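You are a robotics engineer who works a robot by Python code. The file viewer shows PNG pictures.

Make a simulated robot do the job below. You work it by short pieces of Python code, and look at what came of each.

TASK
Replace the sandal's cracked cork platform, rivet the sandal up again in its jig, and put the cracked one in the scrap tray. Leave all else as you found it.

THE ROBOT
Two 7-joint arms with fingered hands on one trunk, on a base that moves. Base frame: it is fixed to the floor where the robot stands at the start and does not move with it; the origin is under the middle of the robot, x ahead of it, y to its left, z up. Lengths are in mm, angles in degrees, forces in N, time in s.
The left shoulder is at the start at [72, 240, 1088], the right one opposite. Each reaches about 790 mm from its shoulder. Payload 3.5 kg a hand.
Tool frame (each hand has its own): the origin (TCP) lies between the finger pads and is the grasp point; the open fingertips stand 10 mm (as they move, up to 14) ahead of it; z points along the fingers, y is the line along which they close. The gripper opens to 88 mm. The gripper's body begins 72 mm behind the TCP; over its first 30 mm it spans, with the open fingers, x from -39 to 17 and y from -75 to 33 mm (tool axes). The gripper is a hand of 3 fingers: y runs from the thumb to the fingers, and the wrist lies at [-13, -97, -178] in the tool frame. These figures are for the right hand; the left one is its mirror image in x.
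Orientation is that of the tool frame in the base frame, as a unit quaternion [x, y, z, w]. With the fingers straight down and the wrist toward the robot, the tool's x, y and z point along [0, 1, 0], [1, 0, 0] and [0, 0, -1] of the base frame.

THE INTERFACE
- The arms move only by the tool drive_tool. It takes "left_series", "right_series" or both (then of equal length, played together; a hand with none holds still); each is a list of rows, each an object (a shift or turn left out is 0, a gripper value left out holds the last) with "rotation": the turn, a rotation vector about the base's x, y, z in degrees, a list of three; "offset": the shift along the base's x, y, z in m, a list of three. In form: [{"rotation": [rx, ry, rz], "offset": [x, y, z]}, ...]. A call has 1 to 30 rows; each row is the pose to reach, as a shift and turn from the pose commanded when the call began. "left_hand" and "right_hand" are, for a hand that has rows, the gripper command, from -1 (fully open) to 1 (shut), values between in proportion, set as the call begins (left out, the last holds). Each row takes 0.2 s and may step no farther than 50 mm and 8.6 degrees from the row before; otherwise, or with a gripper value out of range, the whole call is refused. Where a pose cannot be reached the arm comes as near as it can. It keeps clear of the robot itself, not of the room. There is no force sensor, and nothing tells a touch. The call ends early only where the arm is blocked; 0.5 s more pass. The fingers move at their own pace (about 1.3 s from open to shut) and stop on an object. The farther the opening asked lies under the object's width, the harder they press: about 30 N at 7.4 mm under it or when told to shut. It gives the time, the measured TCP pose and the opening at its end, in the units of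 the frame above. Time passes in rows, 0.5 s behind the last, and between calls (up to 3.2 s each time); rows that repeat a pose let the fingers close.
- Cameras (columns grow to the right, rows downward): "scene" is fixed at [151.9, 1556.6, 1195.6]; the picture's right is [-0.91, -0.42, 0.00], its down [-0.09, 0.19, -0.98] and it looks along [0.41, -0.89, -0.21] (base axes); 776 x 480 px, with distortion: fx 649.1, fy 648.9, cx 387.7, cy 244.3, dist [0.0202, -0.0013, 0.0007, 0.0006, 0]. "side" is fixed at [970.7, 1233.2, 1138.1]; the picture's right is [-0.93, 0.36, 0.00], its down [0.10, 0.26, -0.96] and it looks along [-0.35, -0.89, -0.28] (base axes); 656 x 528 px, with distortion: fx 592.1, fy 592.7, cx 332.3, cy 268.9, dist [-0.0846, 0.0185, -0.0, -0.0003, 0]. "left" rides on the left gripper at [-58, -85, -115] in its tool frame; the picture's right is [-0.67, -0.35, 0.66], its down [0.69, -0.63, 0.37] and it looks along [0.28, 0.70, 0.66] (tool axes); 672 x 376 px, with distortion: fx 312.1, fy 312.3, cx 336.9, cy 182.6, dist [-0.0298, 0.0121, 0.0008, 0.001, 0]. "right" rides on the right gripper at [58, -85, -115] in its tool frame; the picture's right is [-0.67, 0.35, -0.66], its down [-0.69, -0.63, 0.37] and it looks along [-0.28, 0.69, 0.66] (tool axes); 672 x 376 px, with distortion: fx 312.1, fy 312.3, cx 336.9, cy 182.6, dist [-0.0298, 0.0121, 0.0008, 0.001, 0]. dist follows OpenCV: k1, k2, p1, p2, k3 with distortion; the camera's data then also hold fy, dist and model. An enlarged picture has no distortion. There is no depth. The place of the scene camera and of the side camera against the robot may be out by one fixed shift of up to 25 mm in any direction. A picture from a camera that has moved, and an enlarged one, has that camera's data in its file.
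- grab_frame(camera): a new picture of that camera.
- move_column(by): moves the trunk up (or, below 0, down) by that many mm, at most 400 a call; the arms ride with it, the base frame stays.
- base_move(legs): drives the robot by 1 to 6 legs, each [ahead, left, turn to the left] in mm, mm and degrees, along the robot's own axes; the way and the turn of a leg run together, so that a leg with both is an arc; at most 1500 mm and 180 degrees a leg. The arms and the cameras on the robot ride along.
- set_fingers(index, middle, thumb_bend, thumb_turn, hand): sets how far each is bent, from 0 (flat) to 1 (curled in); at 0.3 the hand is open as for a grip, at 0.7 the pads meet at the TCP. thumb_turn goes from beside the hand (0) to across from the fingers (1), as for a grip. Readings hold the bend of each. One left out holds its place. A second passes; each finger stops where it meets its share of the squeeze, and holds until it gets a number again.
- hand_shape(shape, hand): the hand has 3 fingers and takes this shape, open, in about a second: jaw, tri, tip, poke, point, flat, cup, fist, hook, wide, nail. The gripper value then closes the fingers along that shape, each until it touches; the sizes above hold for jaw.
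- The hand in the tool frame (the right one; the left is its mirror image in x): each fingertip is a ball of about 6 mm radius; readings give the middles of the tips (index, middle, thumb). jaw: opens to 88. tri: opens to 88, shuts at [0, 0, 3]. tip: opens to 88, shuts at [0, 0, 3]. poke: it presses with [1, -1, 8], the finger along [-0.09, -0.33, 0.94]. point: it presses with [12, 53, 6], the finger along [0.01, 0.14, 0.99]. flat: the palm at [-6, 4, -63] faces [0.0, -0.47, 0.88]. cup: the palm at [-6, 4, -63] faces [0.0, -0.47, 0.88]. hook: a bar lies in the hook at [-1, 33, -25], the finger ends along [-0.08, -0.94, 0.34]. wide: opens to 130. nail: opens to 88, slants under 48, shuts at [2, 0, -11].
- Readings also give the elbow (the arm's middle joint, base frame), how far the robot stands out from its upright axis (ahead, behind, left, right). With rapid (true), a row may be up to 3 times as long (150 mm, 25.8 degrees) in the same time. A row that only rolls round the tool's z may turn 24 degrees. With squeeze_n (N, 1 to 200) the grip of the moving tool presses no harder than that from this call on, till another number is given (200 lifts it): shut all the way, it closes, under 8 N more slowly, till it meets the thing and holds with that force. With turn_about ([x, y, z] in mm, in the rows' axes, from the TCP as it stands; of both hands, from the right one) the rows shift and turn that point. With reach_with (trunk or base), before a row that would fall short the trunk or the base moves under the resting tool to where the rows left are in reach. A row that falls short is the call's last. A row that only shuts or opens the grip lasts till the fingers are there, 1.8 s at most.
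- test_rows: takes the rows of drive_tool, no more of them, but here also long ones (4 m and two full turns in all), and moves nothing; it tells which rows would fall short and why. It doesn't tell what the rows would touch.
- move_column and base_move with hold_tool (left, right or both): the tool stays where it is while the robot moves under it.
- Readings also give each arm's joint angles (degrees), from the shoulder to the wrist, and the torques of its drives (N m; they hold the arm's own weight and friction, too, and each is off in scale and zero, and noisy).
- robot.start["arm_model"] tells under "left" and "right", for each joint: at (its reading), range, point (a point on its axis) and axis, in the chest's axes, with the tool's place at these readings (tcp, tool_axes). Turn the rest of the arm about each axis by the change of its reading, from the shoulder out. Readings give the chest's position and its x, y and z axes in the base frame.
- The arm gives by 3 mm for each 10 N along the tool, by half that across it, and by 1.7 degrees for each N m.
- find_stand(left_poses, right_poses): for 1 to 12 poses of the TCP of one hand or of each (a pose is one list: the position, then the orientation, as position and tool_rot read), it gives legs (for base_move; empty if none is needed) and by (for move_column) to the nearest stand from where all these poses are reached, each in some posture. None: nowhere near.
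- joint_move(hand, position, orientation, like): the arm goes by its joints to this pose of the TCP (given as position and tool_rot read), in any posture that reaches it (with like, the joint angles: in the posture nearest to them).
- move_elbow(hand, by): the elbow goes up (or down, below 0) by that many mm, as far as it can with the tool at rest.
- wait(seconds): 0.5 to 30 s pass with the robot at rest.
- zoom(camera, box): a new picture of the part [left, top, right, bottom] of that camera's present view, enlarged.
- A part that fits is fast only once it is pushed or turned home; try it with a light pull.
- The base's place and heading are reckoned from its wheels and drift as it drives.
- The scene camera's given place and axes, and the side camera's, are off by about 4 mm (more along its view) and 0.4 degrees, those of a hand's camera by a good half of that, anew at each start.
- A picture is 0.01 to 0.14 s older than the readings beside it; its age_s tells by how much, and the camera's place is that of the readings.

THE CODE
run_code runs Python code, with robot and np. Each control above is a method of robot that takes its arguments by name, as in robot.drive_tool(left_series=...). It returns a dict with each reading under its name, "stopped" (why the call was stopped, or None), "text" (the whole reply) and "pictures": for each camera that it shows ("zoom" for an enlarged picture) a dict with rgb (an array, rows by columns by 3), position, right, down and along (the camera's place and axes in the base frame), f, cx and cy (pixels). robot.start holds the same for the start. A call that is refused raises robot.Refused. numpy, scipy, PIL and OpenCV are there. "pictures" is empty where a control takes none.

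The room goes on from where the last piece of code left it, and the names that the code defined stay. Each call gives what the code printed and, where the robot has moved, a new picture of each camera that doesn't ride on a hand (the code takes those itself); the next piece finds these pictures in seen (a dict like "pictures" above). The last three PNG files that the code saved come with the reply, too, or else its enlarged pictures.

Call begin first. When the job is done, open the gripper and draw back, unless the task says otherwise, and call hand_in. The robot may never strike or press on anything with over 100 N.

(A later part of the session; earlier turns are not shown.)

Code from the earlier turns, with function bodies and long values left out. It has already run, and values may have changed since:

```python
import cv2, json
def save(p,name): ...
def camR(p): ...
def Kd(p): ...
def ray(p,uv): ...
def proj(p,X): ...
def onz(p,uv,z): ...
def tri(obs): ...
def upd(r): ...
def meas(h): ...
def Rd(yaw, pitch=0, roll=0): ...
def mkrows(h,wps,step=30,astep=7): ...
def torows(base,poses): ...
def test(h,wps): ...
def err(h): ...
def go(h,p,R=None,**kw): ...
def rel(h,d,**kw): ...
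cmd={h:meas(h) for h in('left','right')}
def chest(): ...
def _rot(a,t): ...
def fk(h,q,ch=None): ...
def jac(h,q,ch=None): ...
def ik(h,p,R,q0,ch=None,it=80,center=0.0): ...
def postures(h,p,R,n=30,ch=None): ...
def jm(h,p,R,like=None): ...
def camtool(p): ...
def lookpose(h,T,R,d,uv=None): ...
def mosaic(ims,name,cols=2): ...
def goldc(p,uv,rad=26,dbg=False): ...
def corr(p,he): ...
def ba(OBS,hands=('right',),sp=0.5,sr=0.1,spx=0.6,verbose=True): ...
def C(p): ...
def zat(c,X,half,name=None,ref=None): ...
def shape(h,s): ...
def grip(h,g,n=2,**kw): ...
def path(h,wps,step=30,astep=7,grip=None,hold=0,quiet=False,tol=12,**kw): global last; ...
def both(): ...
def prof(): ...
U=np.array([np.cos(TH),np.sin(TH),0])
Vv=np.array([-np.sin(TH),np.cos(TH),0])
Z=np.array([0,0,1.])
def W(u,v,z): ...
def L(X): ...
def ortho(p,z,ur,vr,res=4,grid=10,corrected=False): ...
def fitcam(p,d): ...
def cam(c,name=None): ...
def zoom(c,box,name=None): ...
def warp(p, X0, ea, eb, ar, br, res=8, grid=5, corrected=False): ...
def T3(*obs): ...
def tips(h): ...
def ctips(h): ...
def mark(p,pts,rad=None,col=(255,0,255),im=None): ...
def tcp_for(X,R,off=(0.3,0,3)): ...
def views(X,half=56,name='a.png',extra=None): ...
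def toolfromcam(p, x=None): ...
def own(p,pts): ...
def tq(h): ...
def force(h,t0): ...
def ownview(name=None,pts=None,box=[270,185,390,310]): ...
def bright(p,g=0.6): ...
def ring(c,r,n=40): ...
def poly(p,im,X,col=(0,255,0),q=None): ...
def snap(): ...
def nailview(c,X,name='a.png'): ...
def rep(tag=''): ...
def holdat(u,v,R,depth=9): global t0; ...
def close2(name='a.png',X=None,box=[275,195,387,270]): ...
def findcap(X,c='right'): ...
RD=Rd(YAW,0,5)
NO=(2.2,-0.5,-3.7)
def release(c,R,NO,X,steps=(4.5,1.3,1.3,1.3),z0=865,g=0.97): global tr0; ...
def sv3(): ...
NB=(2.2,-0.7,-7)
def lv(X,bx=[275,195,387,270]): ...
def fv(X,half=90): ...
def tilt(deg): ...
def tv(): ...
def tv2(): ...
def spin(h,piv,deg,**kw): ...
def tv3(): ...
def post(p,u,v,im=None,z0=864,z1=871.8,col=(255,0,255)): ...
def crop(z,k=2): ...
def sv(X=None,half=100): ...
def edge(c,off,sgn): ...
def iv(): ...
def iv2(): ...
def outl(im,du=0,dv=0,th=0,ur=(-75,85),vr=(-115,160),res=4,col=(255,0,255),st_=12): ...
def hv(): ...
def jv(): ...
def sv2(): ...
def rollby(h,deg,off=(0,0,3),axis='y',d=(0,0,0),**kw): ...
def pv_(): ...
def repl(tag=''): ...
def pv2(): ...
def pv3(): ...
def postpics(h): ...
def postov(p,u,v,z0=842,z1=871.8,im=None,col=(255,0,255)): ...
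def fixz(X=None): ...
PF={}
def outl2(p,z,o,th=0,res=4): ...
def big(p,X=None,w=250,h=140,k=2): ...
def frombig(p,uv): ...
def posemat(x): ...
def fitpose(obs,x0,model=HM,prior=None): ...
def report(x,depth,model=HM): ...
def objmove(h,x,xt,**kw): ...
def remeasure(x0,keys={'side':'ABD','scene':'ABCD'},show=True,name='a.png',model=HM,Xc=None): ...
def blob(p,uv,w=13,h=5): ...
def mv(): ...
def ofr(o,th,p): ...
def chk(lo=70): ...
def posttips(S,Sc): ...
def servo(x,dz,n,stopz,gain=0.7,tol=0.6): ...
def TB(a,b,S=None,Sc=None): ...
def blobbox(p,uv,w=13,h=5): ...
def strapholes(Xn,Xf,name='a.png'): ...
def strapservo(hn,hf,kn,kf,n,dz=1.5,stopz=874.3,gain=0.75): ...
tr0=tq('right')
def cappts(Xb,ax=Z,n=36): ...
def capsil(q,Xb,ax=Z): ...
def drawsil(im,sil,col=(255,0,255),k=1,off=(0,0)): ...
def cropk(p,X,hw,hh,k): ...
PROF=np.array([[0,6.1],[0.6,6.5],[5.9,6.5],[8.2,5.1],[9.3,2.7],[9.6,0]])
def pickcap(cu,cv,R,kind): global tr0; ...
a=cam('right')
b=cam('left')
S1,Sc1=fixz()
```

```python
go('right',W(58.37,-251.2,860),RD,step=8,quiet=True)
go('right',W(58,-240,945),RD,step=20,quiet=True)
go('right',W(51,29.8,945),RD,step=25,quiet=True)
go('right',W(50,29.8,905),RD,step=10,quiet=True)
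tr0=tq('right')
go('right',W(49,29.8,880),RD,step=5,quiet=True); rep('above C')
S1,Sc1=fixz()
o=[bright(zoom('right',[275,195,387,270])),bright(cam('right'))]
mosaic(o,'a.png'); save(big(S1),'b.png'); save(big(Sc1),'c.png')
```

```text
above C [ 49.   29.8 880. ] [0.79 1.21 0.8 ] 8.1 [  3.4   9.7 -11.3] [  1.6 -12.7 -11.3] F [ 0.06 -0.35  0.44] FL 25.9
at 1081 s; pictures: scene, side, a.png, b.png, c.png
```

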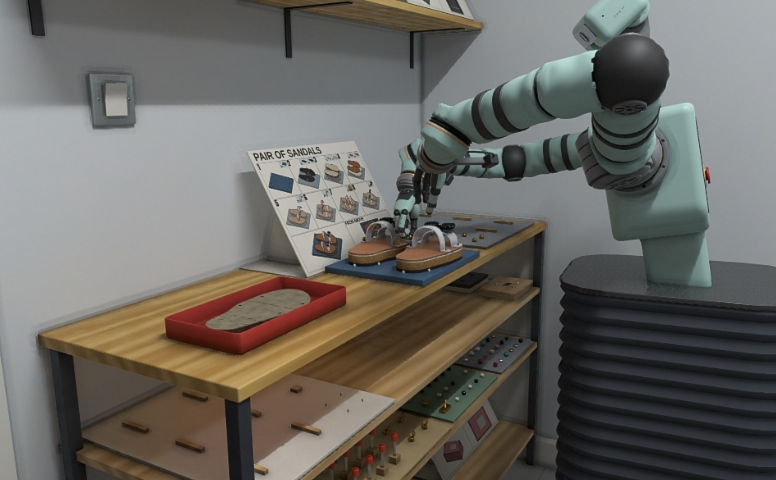

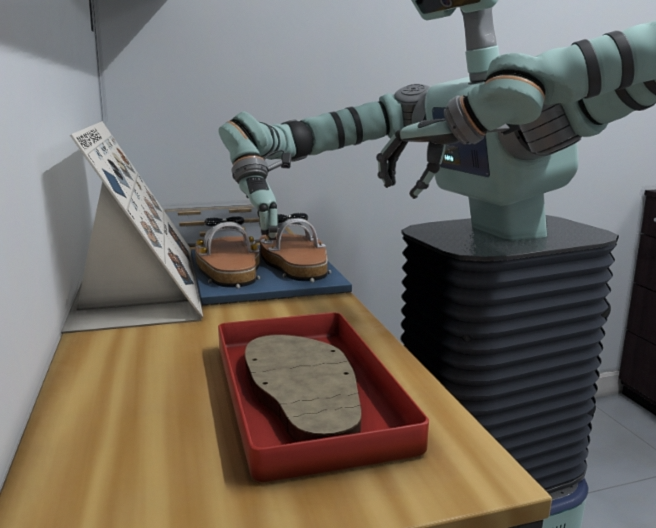

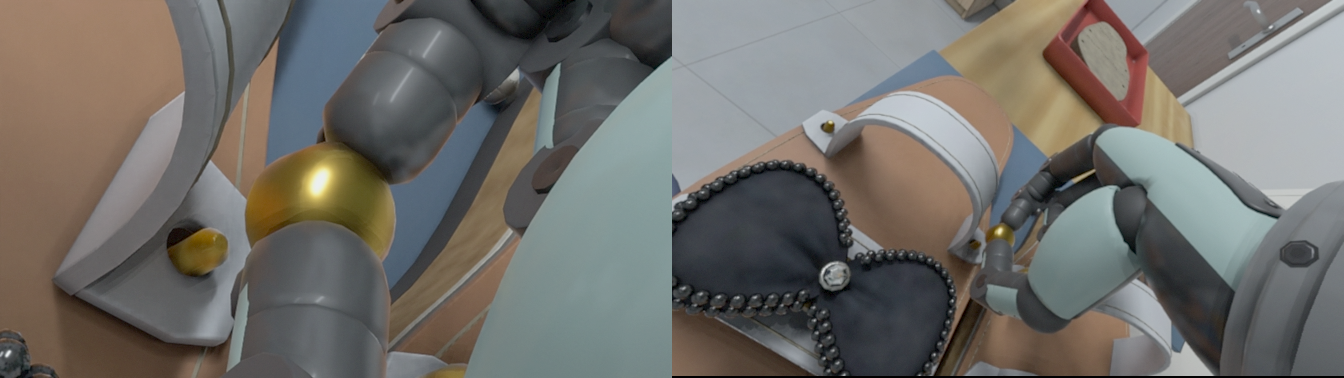

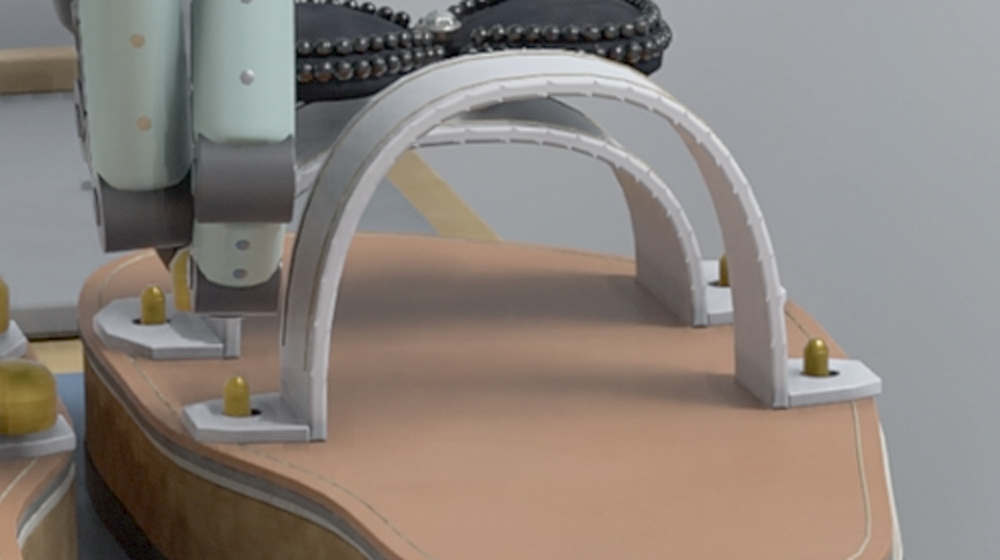

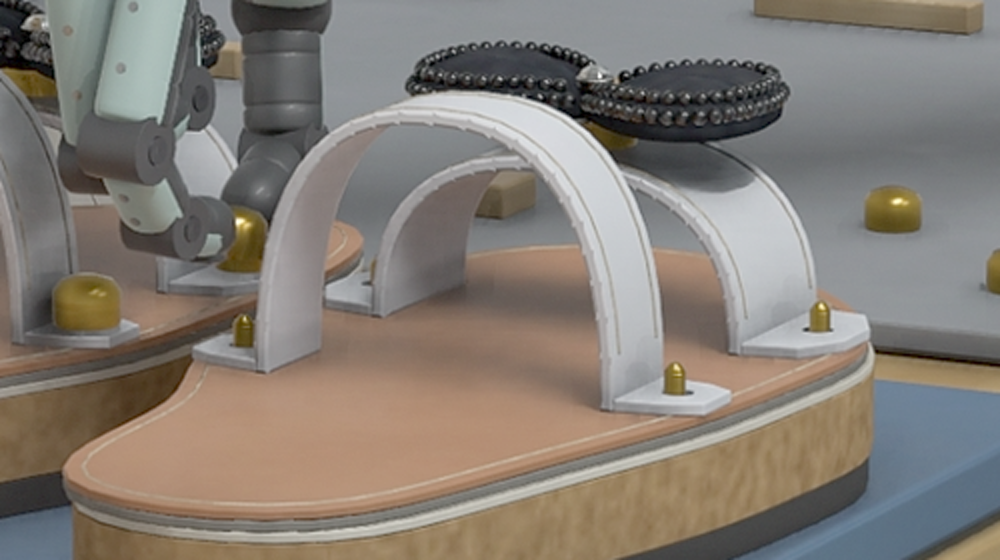

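```python
p,R=meas('right'); print(L(p))
Xb=p-1.9*U-0.5*Vv+4.9*Z
zr=zoom('right',[275,195,387,270])
im=cv2.resize(bright(zr),None,fx=1.5,fy=1.5,interpolation=cv2.INTER_CUBIC); drawsil(im,capsil(C(zr),Xb),k=1.5)
pc=W(43.9,29.3,871.9); uv=proj(C(zr),pc)[0]; cv2.circle(im,tuple((uv*1.5).astype(int)),3,(0,255,0),-1); print(uv)
save(im,'a.png')
o=[]
for q in (S1,Sc1):
    im,off=cropk(q,W(46,29,880),55,55,6); im2=im.copy(); drawsil(im2,capsil(C(q),Xb+1.1*Z-0.5*Vv),k=6,off=off); drawsil(im2,capsil(C(q),W(43.9,28.8,867.6)),col=(0,255,0),k=6,off=off); o+=[im,im2]
mosaic(o[:2],'b.png'); mosaic(o[2:],'c.png')
```

```text
[ 49.67  31.08 880.8 ]
[207.54 252.96]
at 1081 s; pictures: a.png, b.png, c.png
```

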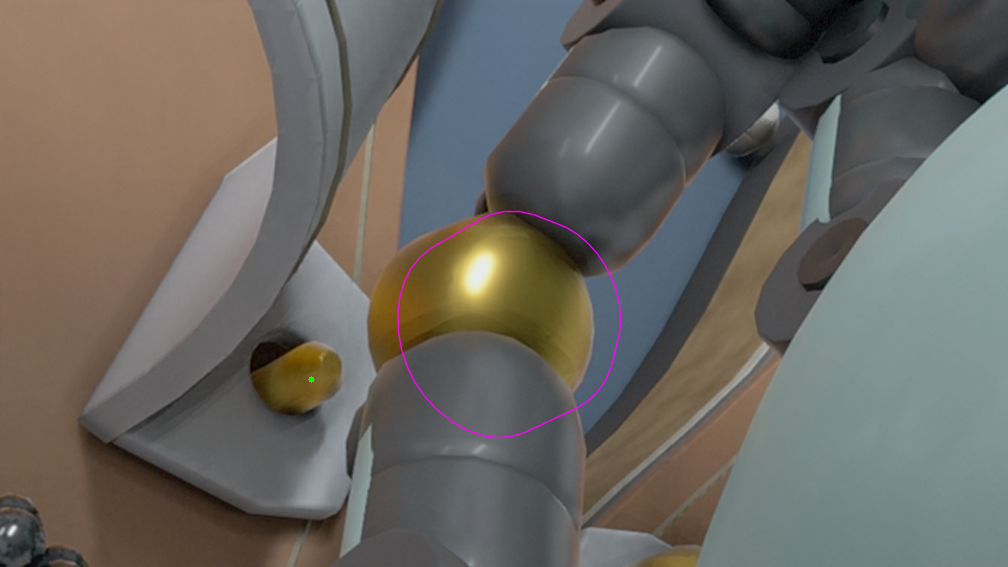

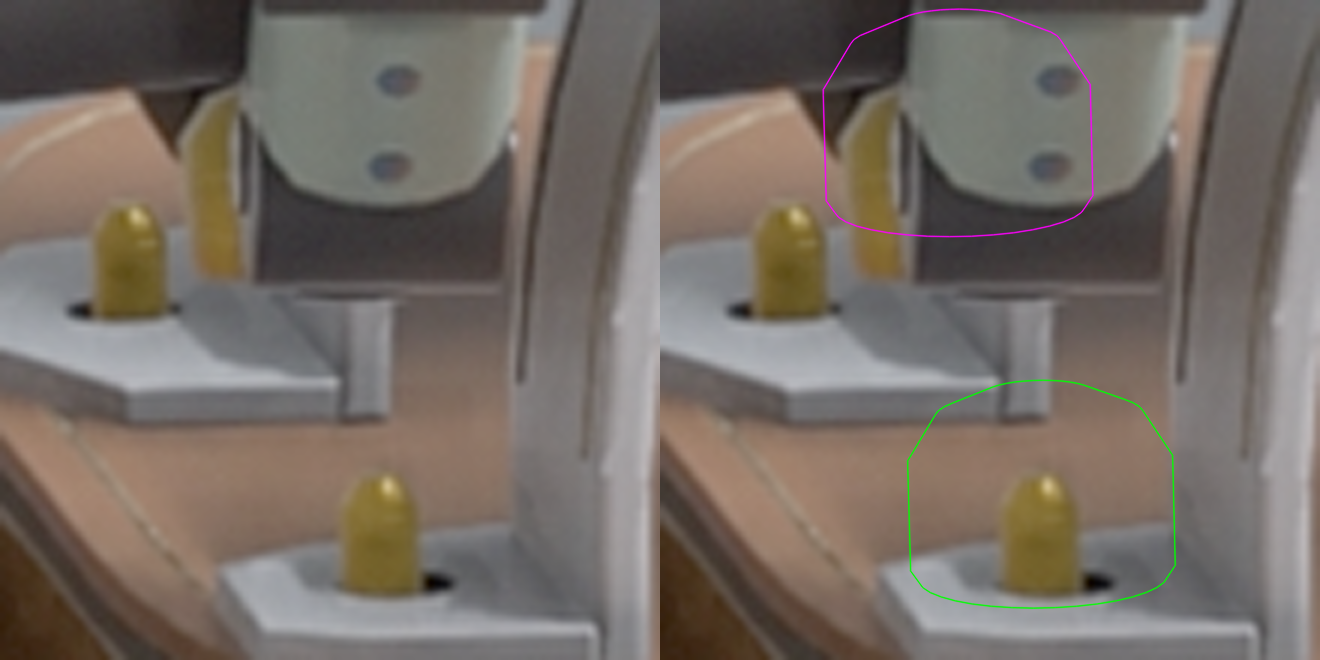

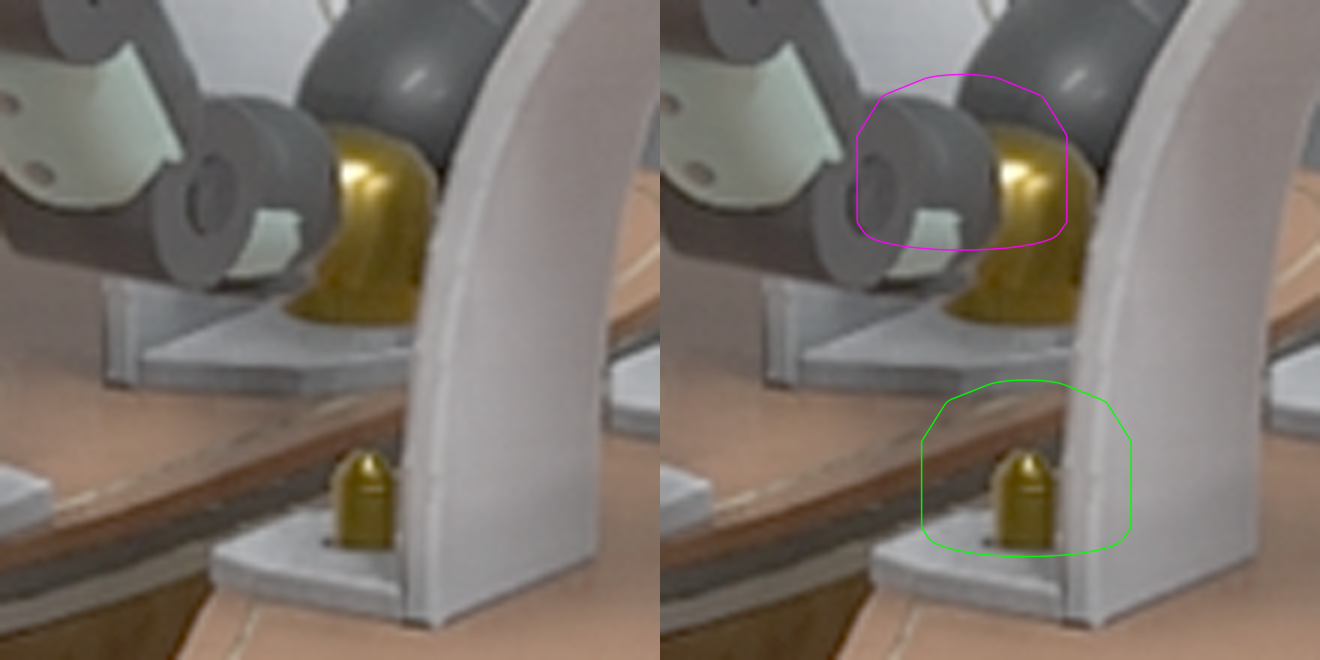

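```python
T=tips('right'); print([L(t) for t in T])
def ballov(im,q,X,r,k,off,col=(0,255,255)):
    uv=proj(C(q),X)[0]; d=(X-np.array(q['position']))@np.array(q['along']); 
    cv2.circle(im,tuple(np.round((((uv-off)+0.5)*k-0.5)*8).astype(int)),int(8*k*r*q['f']/d),col,1,cv2.LINE_AA,3)
o=[]
Xb2=Xb+np.array([0,0,-2.0])-1.0*U
for q in (S1,Sc1):
    im,off=cropk(q,W(46,29,885),55,55,6); im=bright(im,0.8)
    for t in (T[0],T[2]): ballov(im,q,t+1.1*Z-0.5*Vv,5.6,6,off)
    drawsil(im,capsil(C(q),Xb2+1.1*Z-0.5*Vv),k=6,off=off); o+=[im]
mosaic(o,'b.png')
im=cv2.resize(bright(zr),None,fx=1.5,fy=1.5,interpolation=cv2.INTER_CUBIC); drawsil(im,capsil(C(zr),Xb2),k=1.5)
for t in (T[0],T[2]): ballov(im,zr,t,5.6,1.5,np.zeros(2))
save(im,'a.png')
for d in (U,Vv,Z): print(proj(C(zr),Xb+d)[0]-proj(C(zr),Xb)[0])
```

```text
[array([ 47.31,  40.84, 892.32]), array([ 61.92,  28.86, 927.6 ]), array([ 49.07,  18.43, 892.25])]
[7.67 6.36]
[ 3.89 -7.89]
[ 5.97 -3.14]
at 1081 s; pictures: b.png, a.png
```

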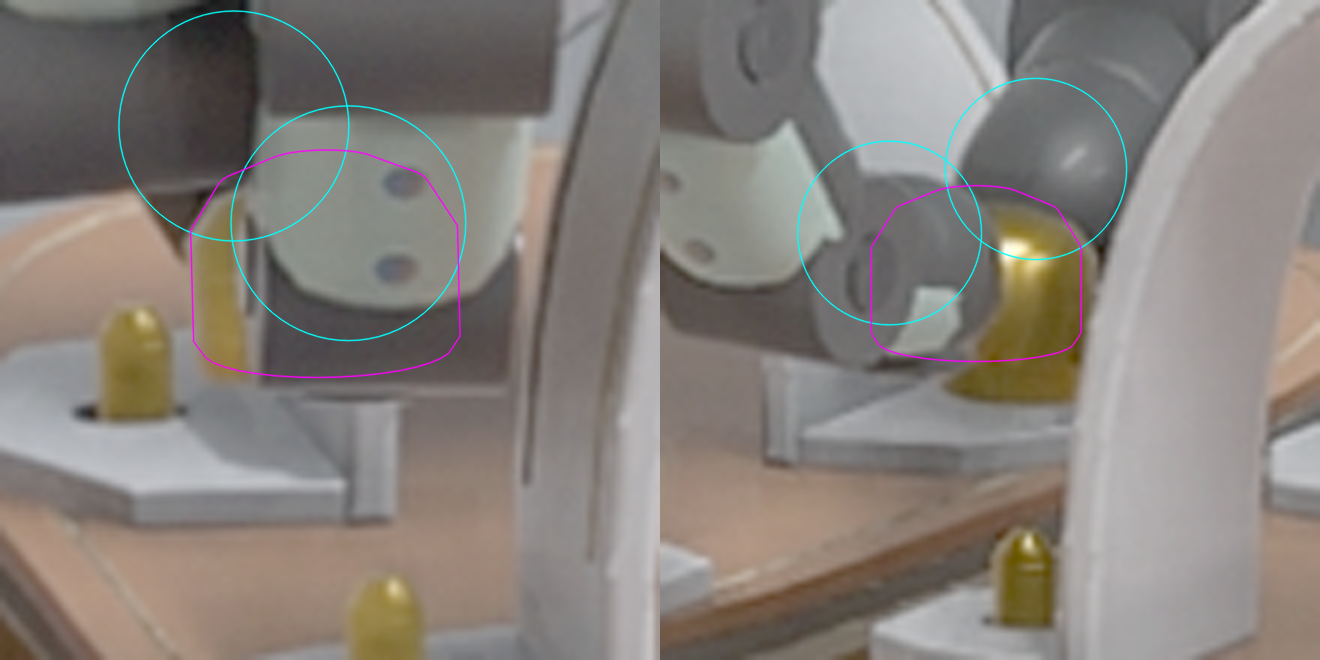

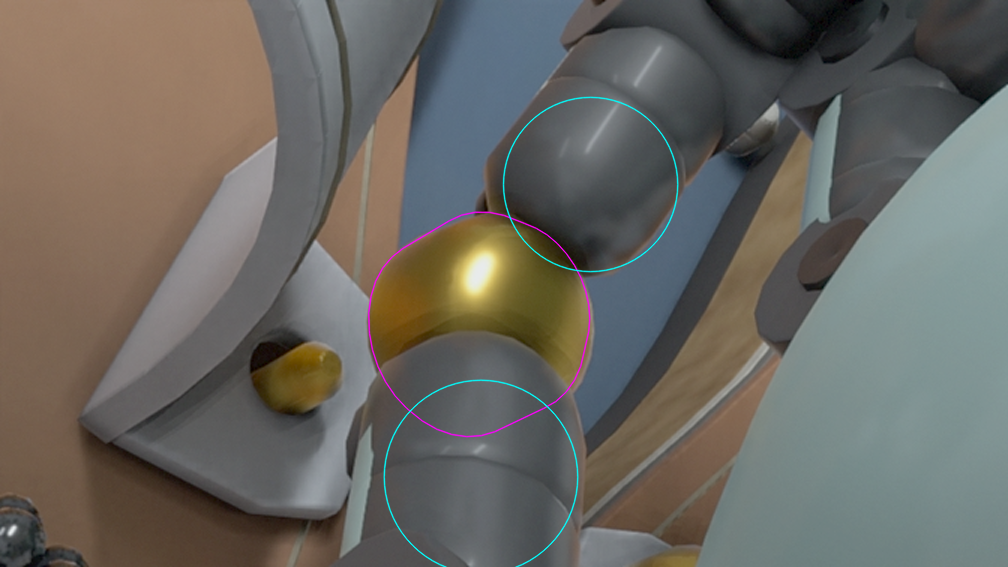

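```python
def look3(X,Xb=None,tag=''):
    global zr,S1,Sc1
    zr=zoom('right',[275,195,387,270]); S1,Sc1=fixz()
    o=[]
    for q in (S1,Sc1):
        im,off=cropk(q,X,55,45,6); im=bright(im,0.85)
        if Xb is not None: drawsil(im,capsil(C(q),Xb),k=6,off=off)
        o.append(im)
    mosaic(o,'b.png'); save(cv2.resize(bright(zr),None,fx=1.5,fy=1.5,interpolation=cv2.INTER_CUBIC),'a.png')
go('right',W(46.8,30.3,873.5),RD,step=1.5,quiet=True); rep(); print(L(meas('right')[0]))
look3(W(44,29,877),W(43.9,28.8,877))
```

```text
[ 46.8  30.3 873.5] [-0.27  1.01 -0.3 ] 8.1 [  3.4   9.7 -11.3] [  1.6 -12.7 -11.3] F [0.65 0.97 0.19] FL 25.7
[ 46.44  31.28 873.2 ]
at 1083 s; pictures: scene, side, b.png, a.png
```

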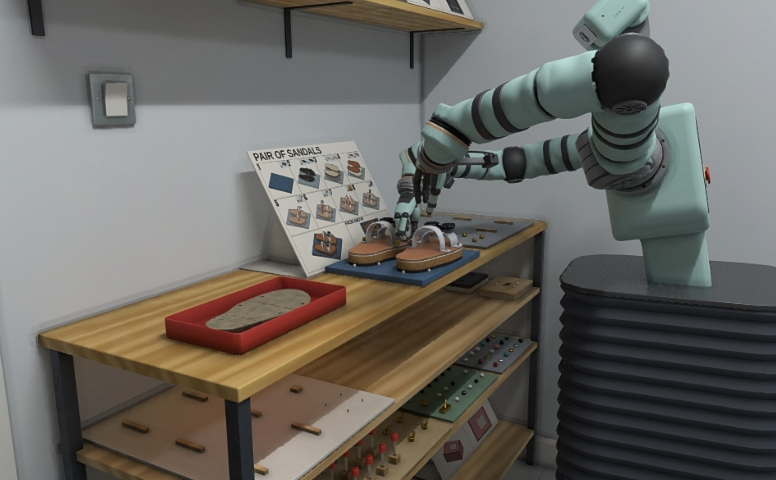

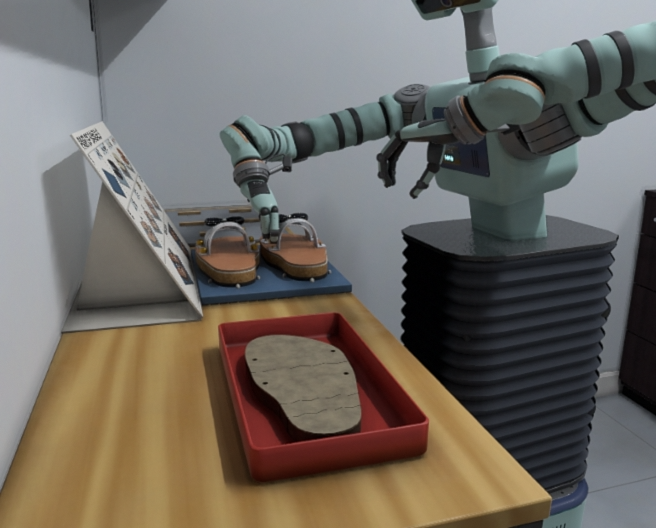

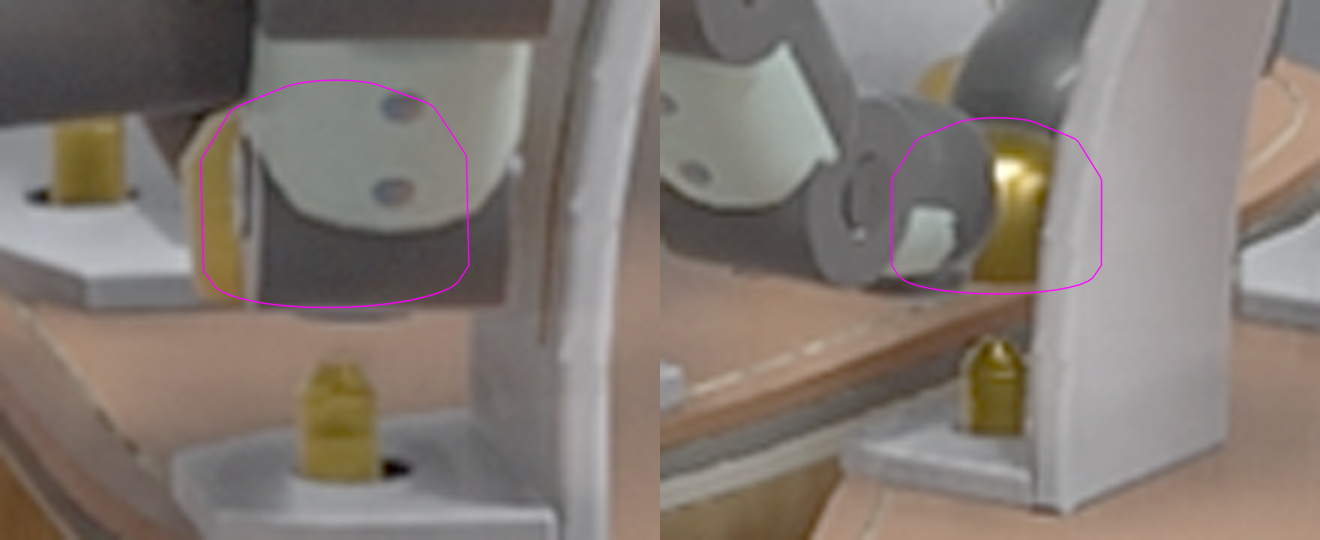

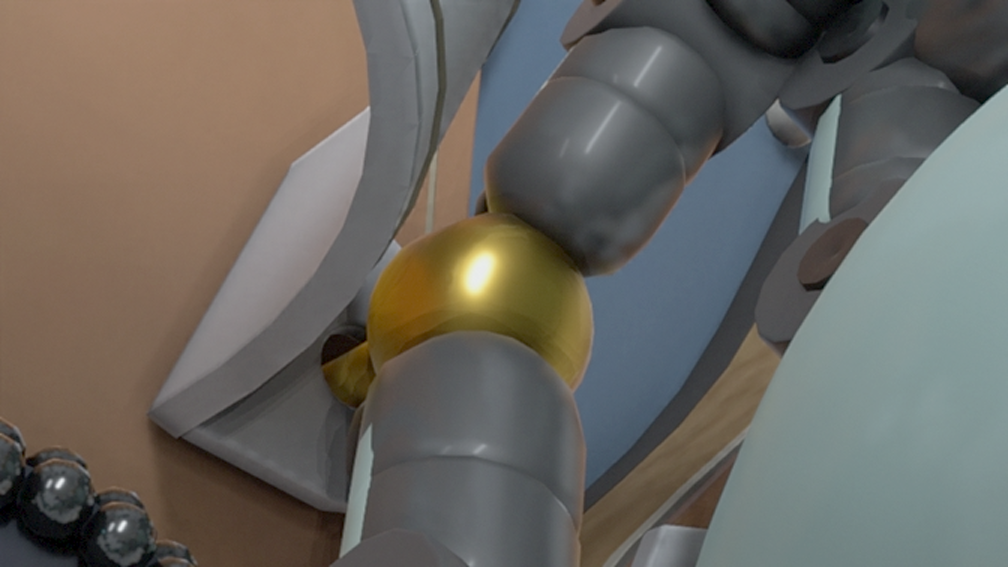

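```python
tr0=tq('right')
go('right',W(46.1,30.7,871.5),RD,step=1,quiet=True); rep()
o=[bright(zoom('right',[275,195,387,270]))]
for z in (870,868.7,867.4):
    go('right',W(46.1,30.7,z),RD,step=0.7,quiet=True); rep(); o.append(bright(zoom('right',[275,195,387,270])))
look3(W(44,29,875),W(43.9,28.8,871))
mosaic(o,'a.png')
```

```text
[ 46.1  30.7 871.5] [-0.71  1.84  1.2 ] 8.1 [  3.4   9.7 -11.3] [  1.6 -12.7 -11.3] F [-1.52 -2.5   1.81] FL 26.0
 [ 46.1  30.7 870. ] [0.29 0.34 1.5 ] 7.8 [ 2.4  9.4 -9.9] [  3.4 -11.7 -12.5] F [-1.39 -2.55  1.34] FL 26.2
 [ 46.1  30.7 868.7] [-0.71  0.54  1.2 ] 7.8 [ 2.4  9.4 -9.9] [  3.4 -11.7 -12.5] F [-1.06 -2.21  1.13] FL 26.6
 [ 46.1  30.7 867.4] [0.39 1.04 0.3 ] 7.8 [ 2.4  9.4 -9.9] [  3.4 -11.7 -12.5] F [-1.66 -3.78  2.4 ] FL 26.9
at 1085 s; pictures: scene, side, b.png, a.png
```

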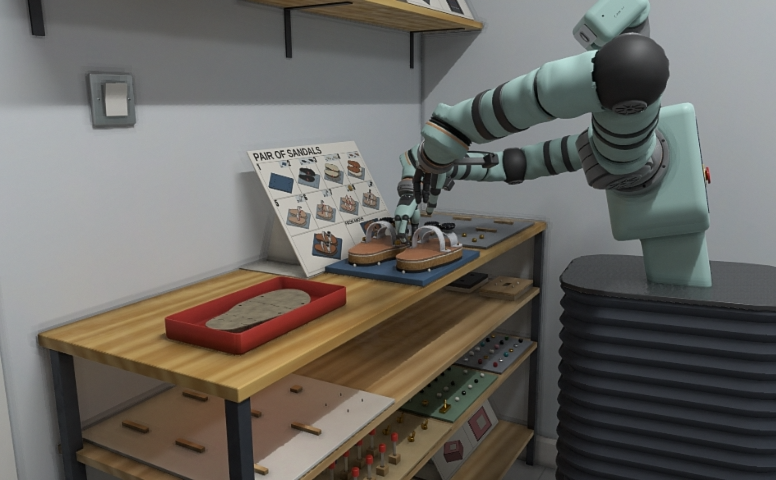

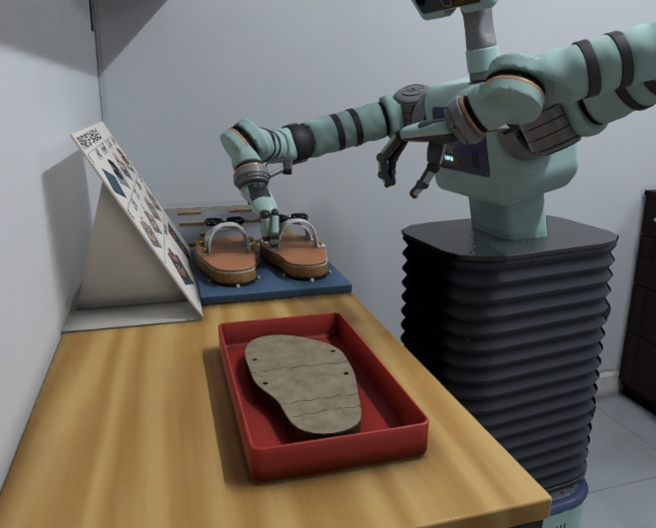

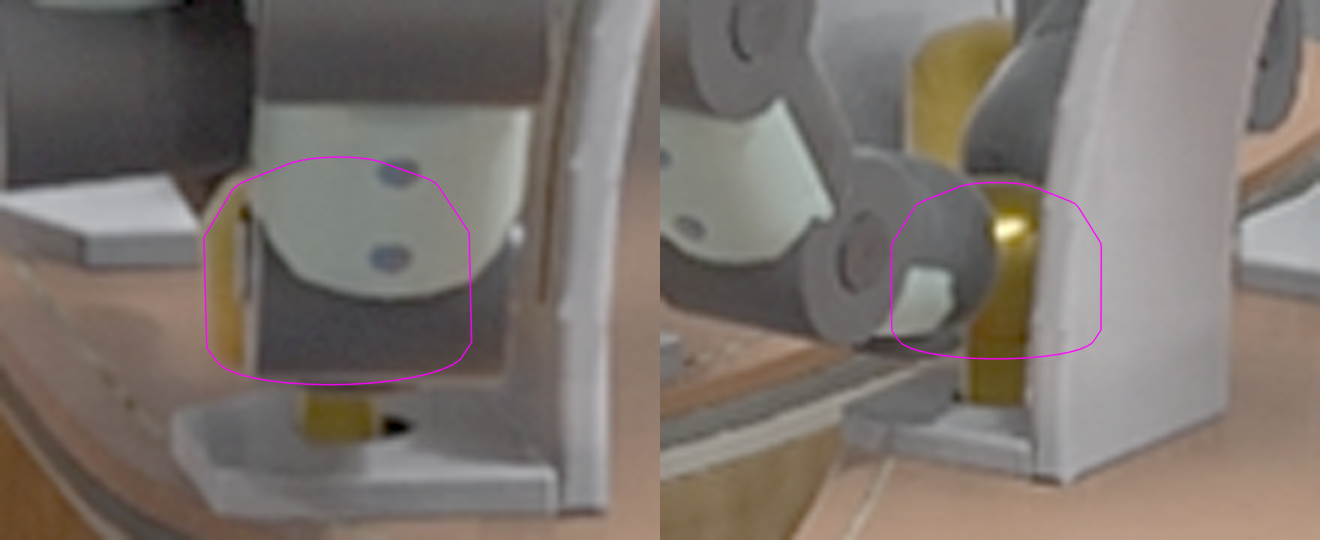

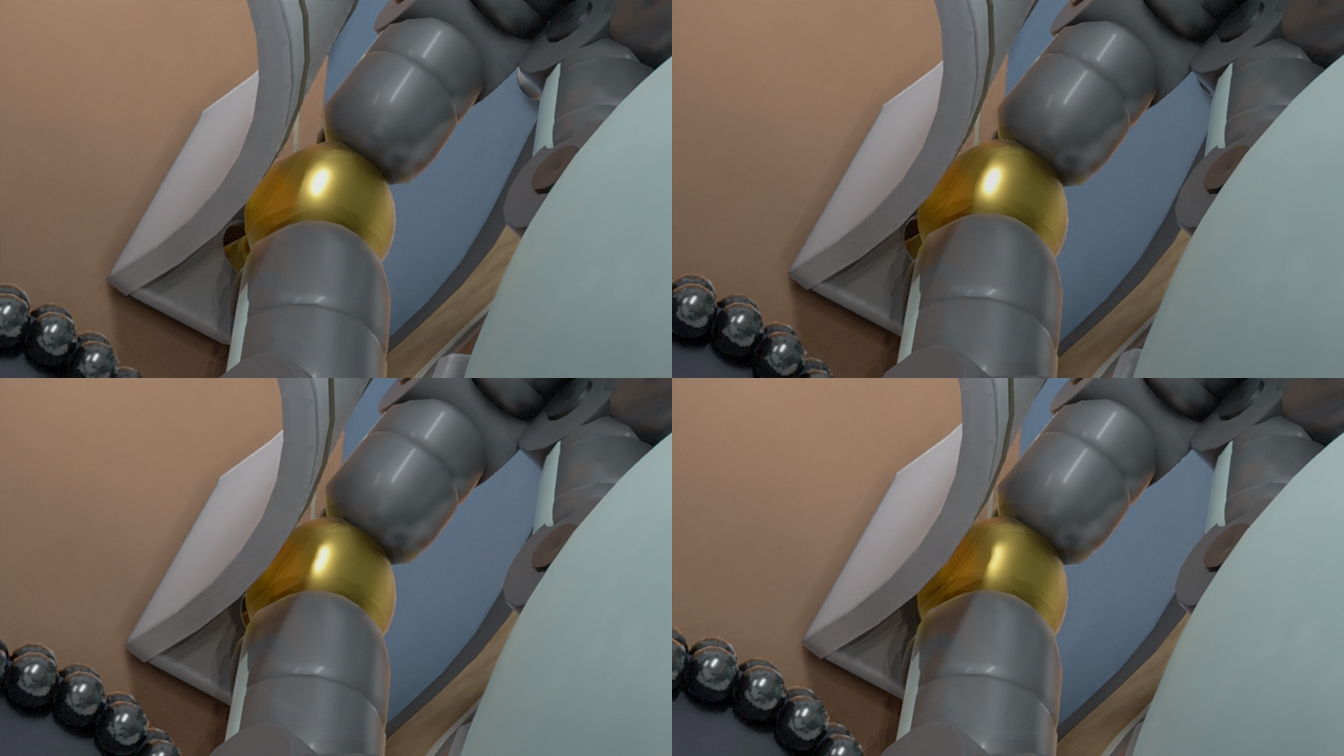

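```python
o=[]
for z in (866.2,865,863.8):
    go('right',W(46.1,30.5,z),RD,step=0.6,quiet=True); rep(); o.append(bright(zoom('right',[275,195,387,270])))
look3(W(44,29,875),W(43.9,28.8,867.6))
mosaic(o,'a.png')
```

```text
[ 46.1  30.5 866.2] [0.71 0.74 1.4 ] 7.6 [ 2.4  9.4 -9.9] [  3.4 -11.7 -12.5] F [-1.6  -4.55  3.67] FL 26.7
 [ 46.1  30.5 865. ] [0.01 0.54 2.1 ] 7.7 [ 2.4  9.4 -9.9] [  3.4 -11.7 -12.5] F [-1.24 -4.08  3.26] FL 25.0
 [ 46.1  30.5 863.8] [0.41 2.34 0.9 ] 7.5 [ 2.4  9.4 -9.9] [  1.4 -12.9 -12.5] F [ 0.25 -0.85  1.56] FL 23.8
at 1087 s; pictures: scene, side, b.png, a.png
```

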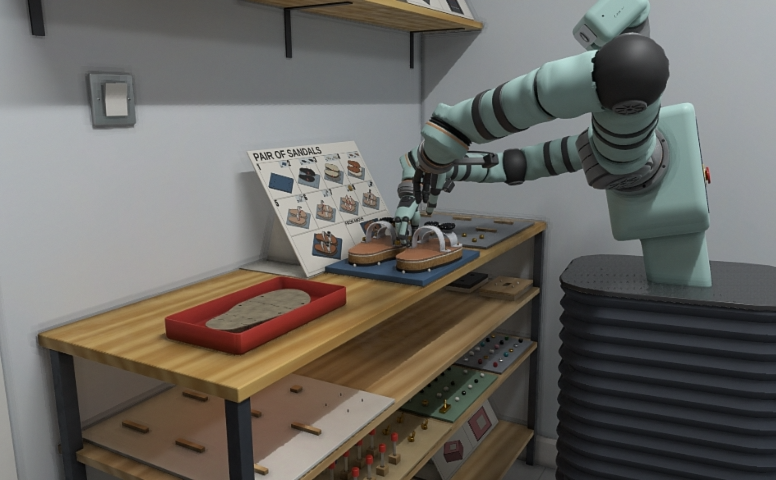

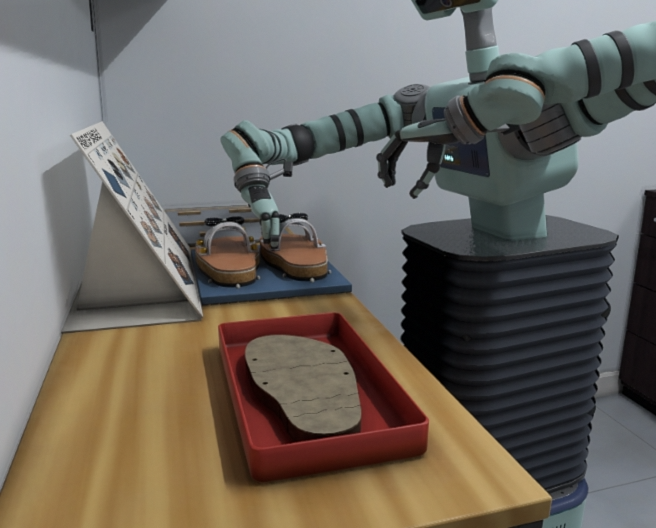

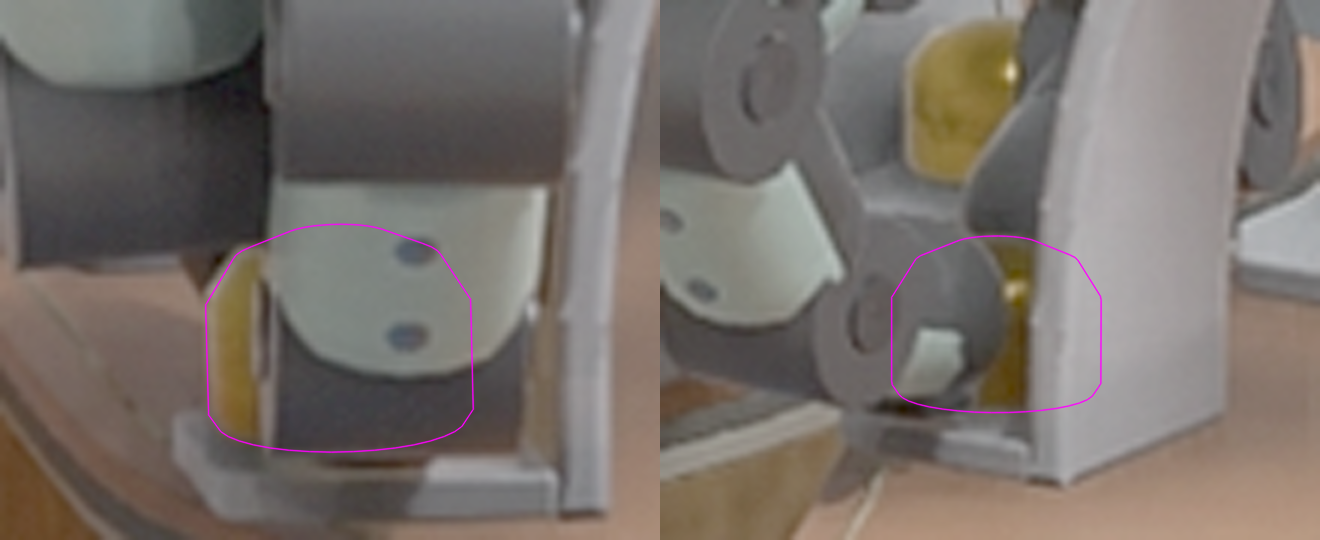

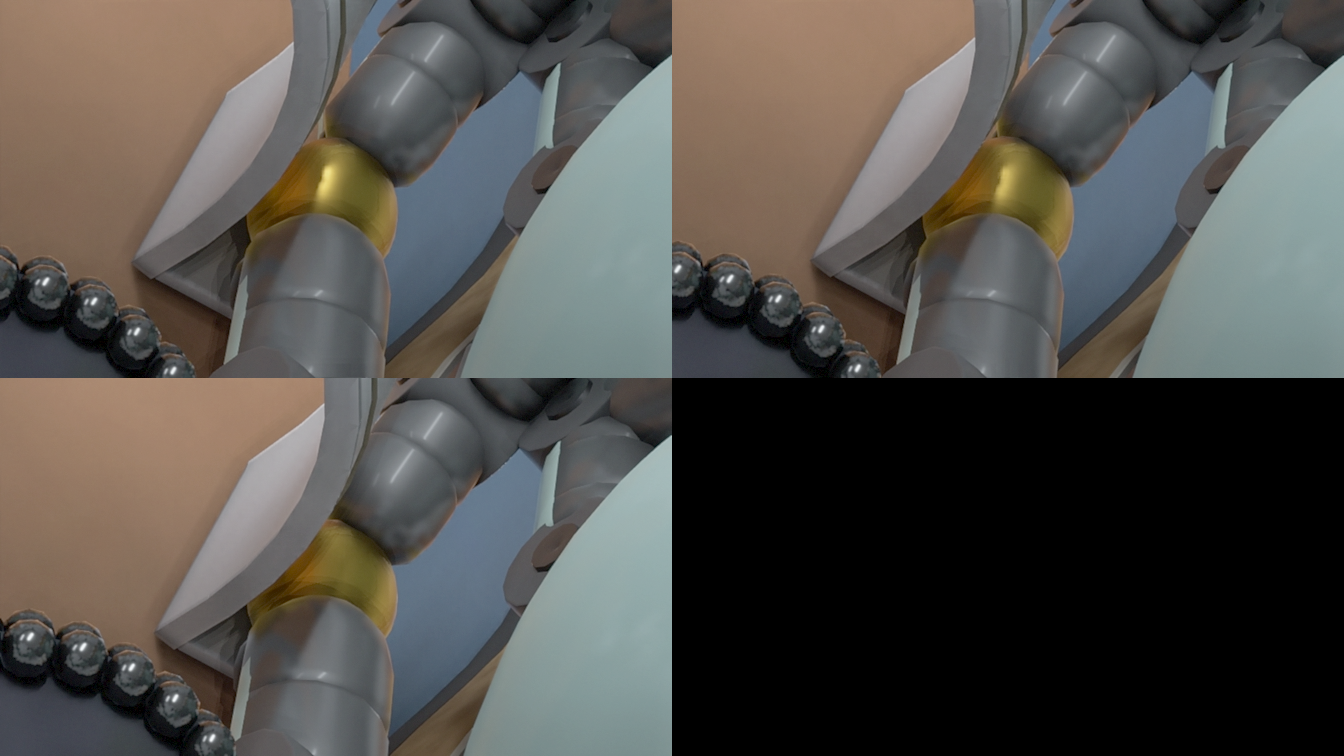

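```python
o=[]
for z in (862.5,861.2):
    go('right',W(46.1,30.3,z),RD,step=0.6,quiet=True); rep(); o.append(bright(zoom('right',[275,195,387,270])))
look3(W(44,29,875),W(43.9,28.8,867.6))
mosaic(o,'a.png')
```

```text
[ 46.1  30.3 862.5] [0.43 2.24 1.7 ] 7.7 [ 2.4  9.4 -9.9] [  1.4 -12.9 -12.5] F [0.42 0.57 3.06] FL 27.2
 [ 46.1  30.3 861.2] [-0.47  2.54  1.9 ] 7.9 [ 2.4  9.4 -9.9] [  1.4 -12.9 -12.5] F [-0.95 -0.87  4.17] FL 26.8
at 1089 s; pictures: scene, side, b.png, a.png
```

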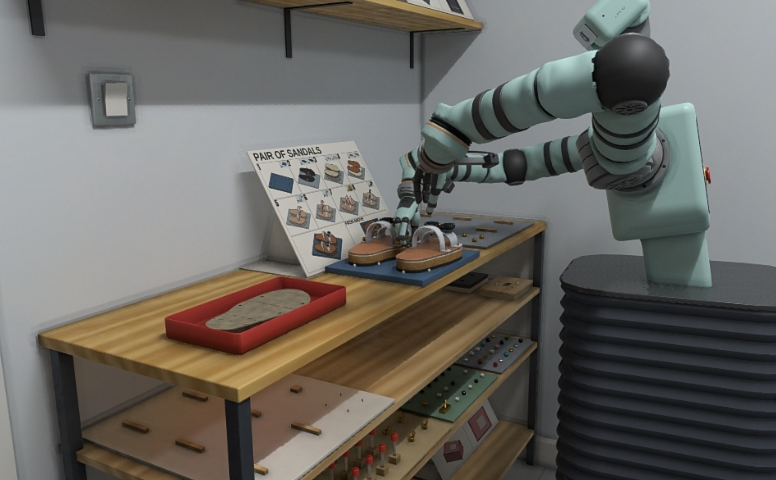

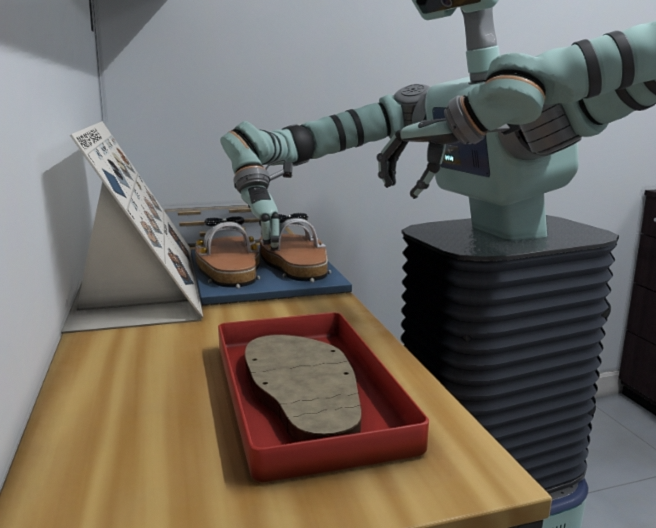

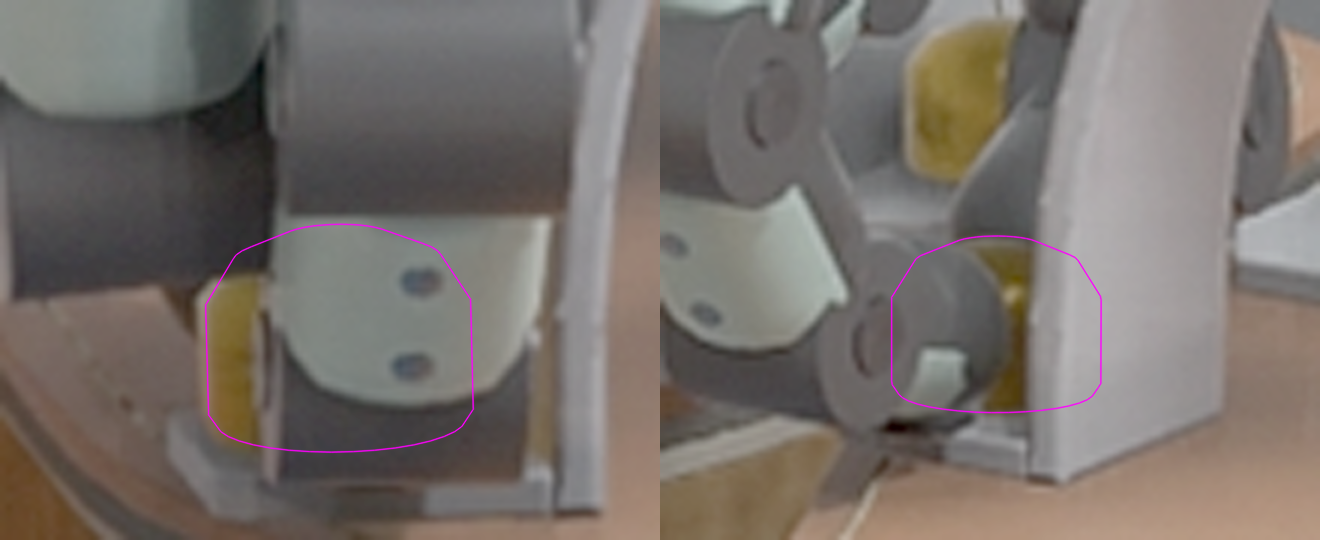

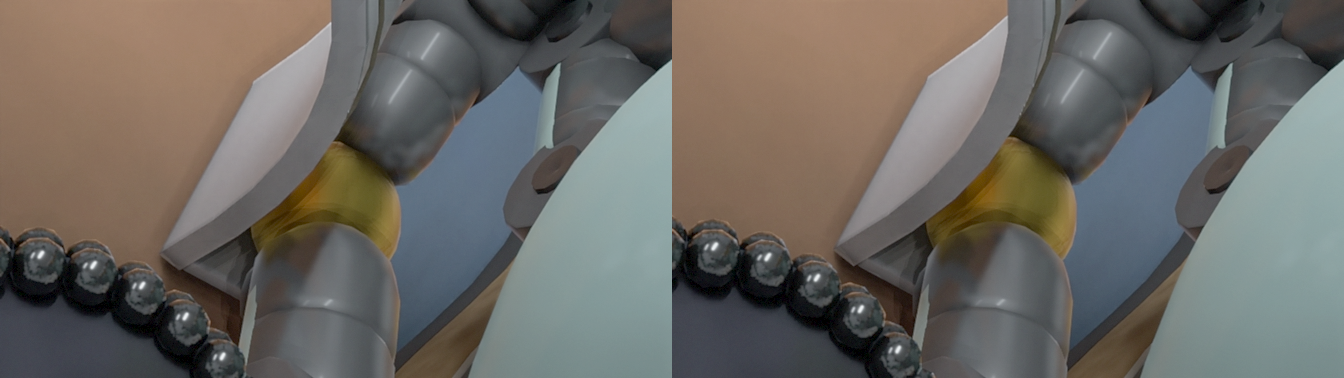

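```python
o=[]
for z in (863.5,865,866.5,868):
    go('right',W(46.1,30.3,z),RD,step=0.8,quiet=True); rep(); o.append(bright(zoom('right',[275,195,387,270])))
look3(W(44,29,875),W(43.9,28.8,867.6))
mosaic(o,'a.png')
```

```text
[ 46.1  30.3 863.5] [0.23 1.34 0.3 ] 8.2 [ 2.4  9.4 -9.9] [  1.4 -12.9 -12.5] F [-0.21 -0.06  1.39] FL 25.8
 [ 46.1  30.3 865. ] [0.63 0.24 1.2 ] 8.0 [ 2.4  9.4 -9.9] [  1.4 -12.9 -12.5] F [0.56 0.59 0.48] FL 24.5
 [ 46.1  30.3 866.5] [0.03 1.14 0.6 ] 7.4 [ 2.8  7.7 -9.9] [  1.4 -12.9 -12.5] F [-0.53 -1.32  0.23] FL 25.9
 [ 46.1  30.3 868. ] [0.23 0.94 0.7 ] 7.0 [  2.5   7.8 -11.1] [  3.6 -12.8 -11.1] F [-1.   -2.39  0.51] FL 26.3
at 1092 s; pictures: scene, side, b.png, a.png
```

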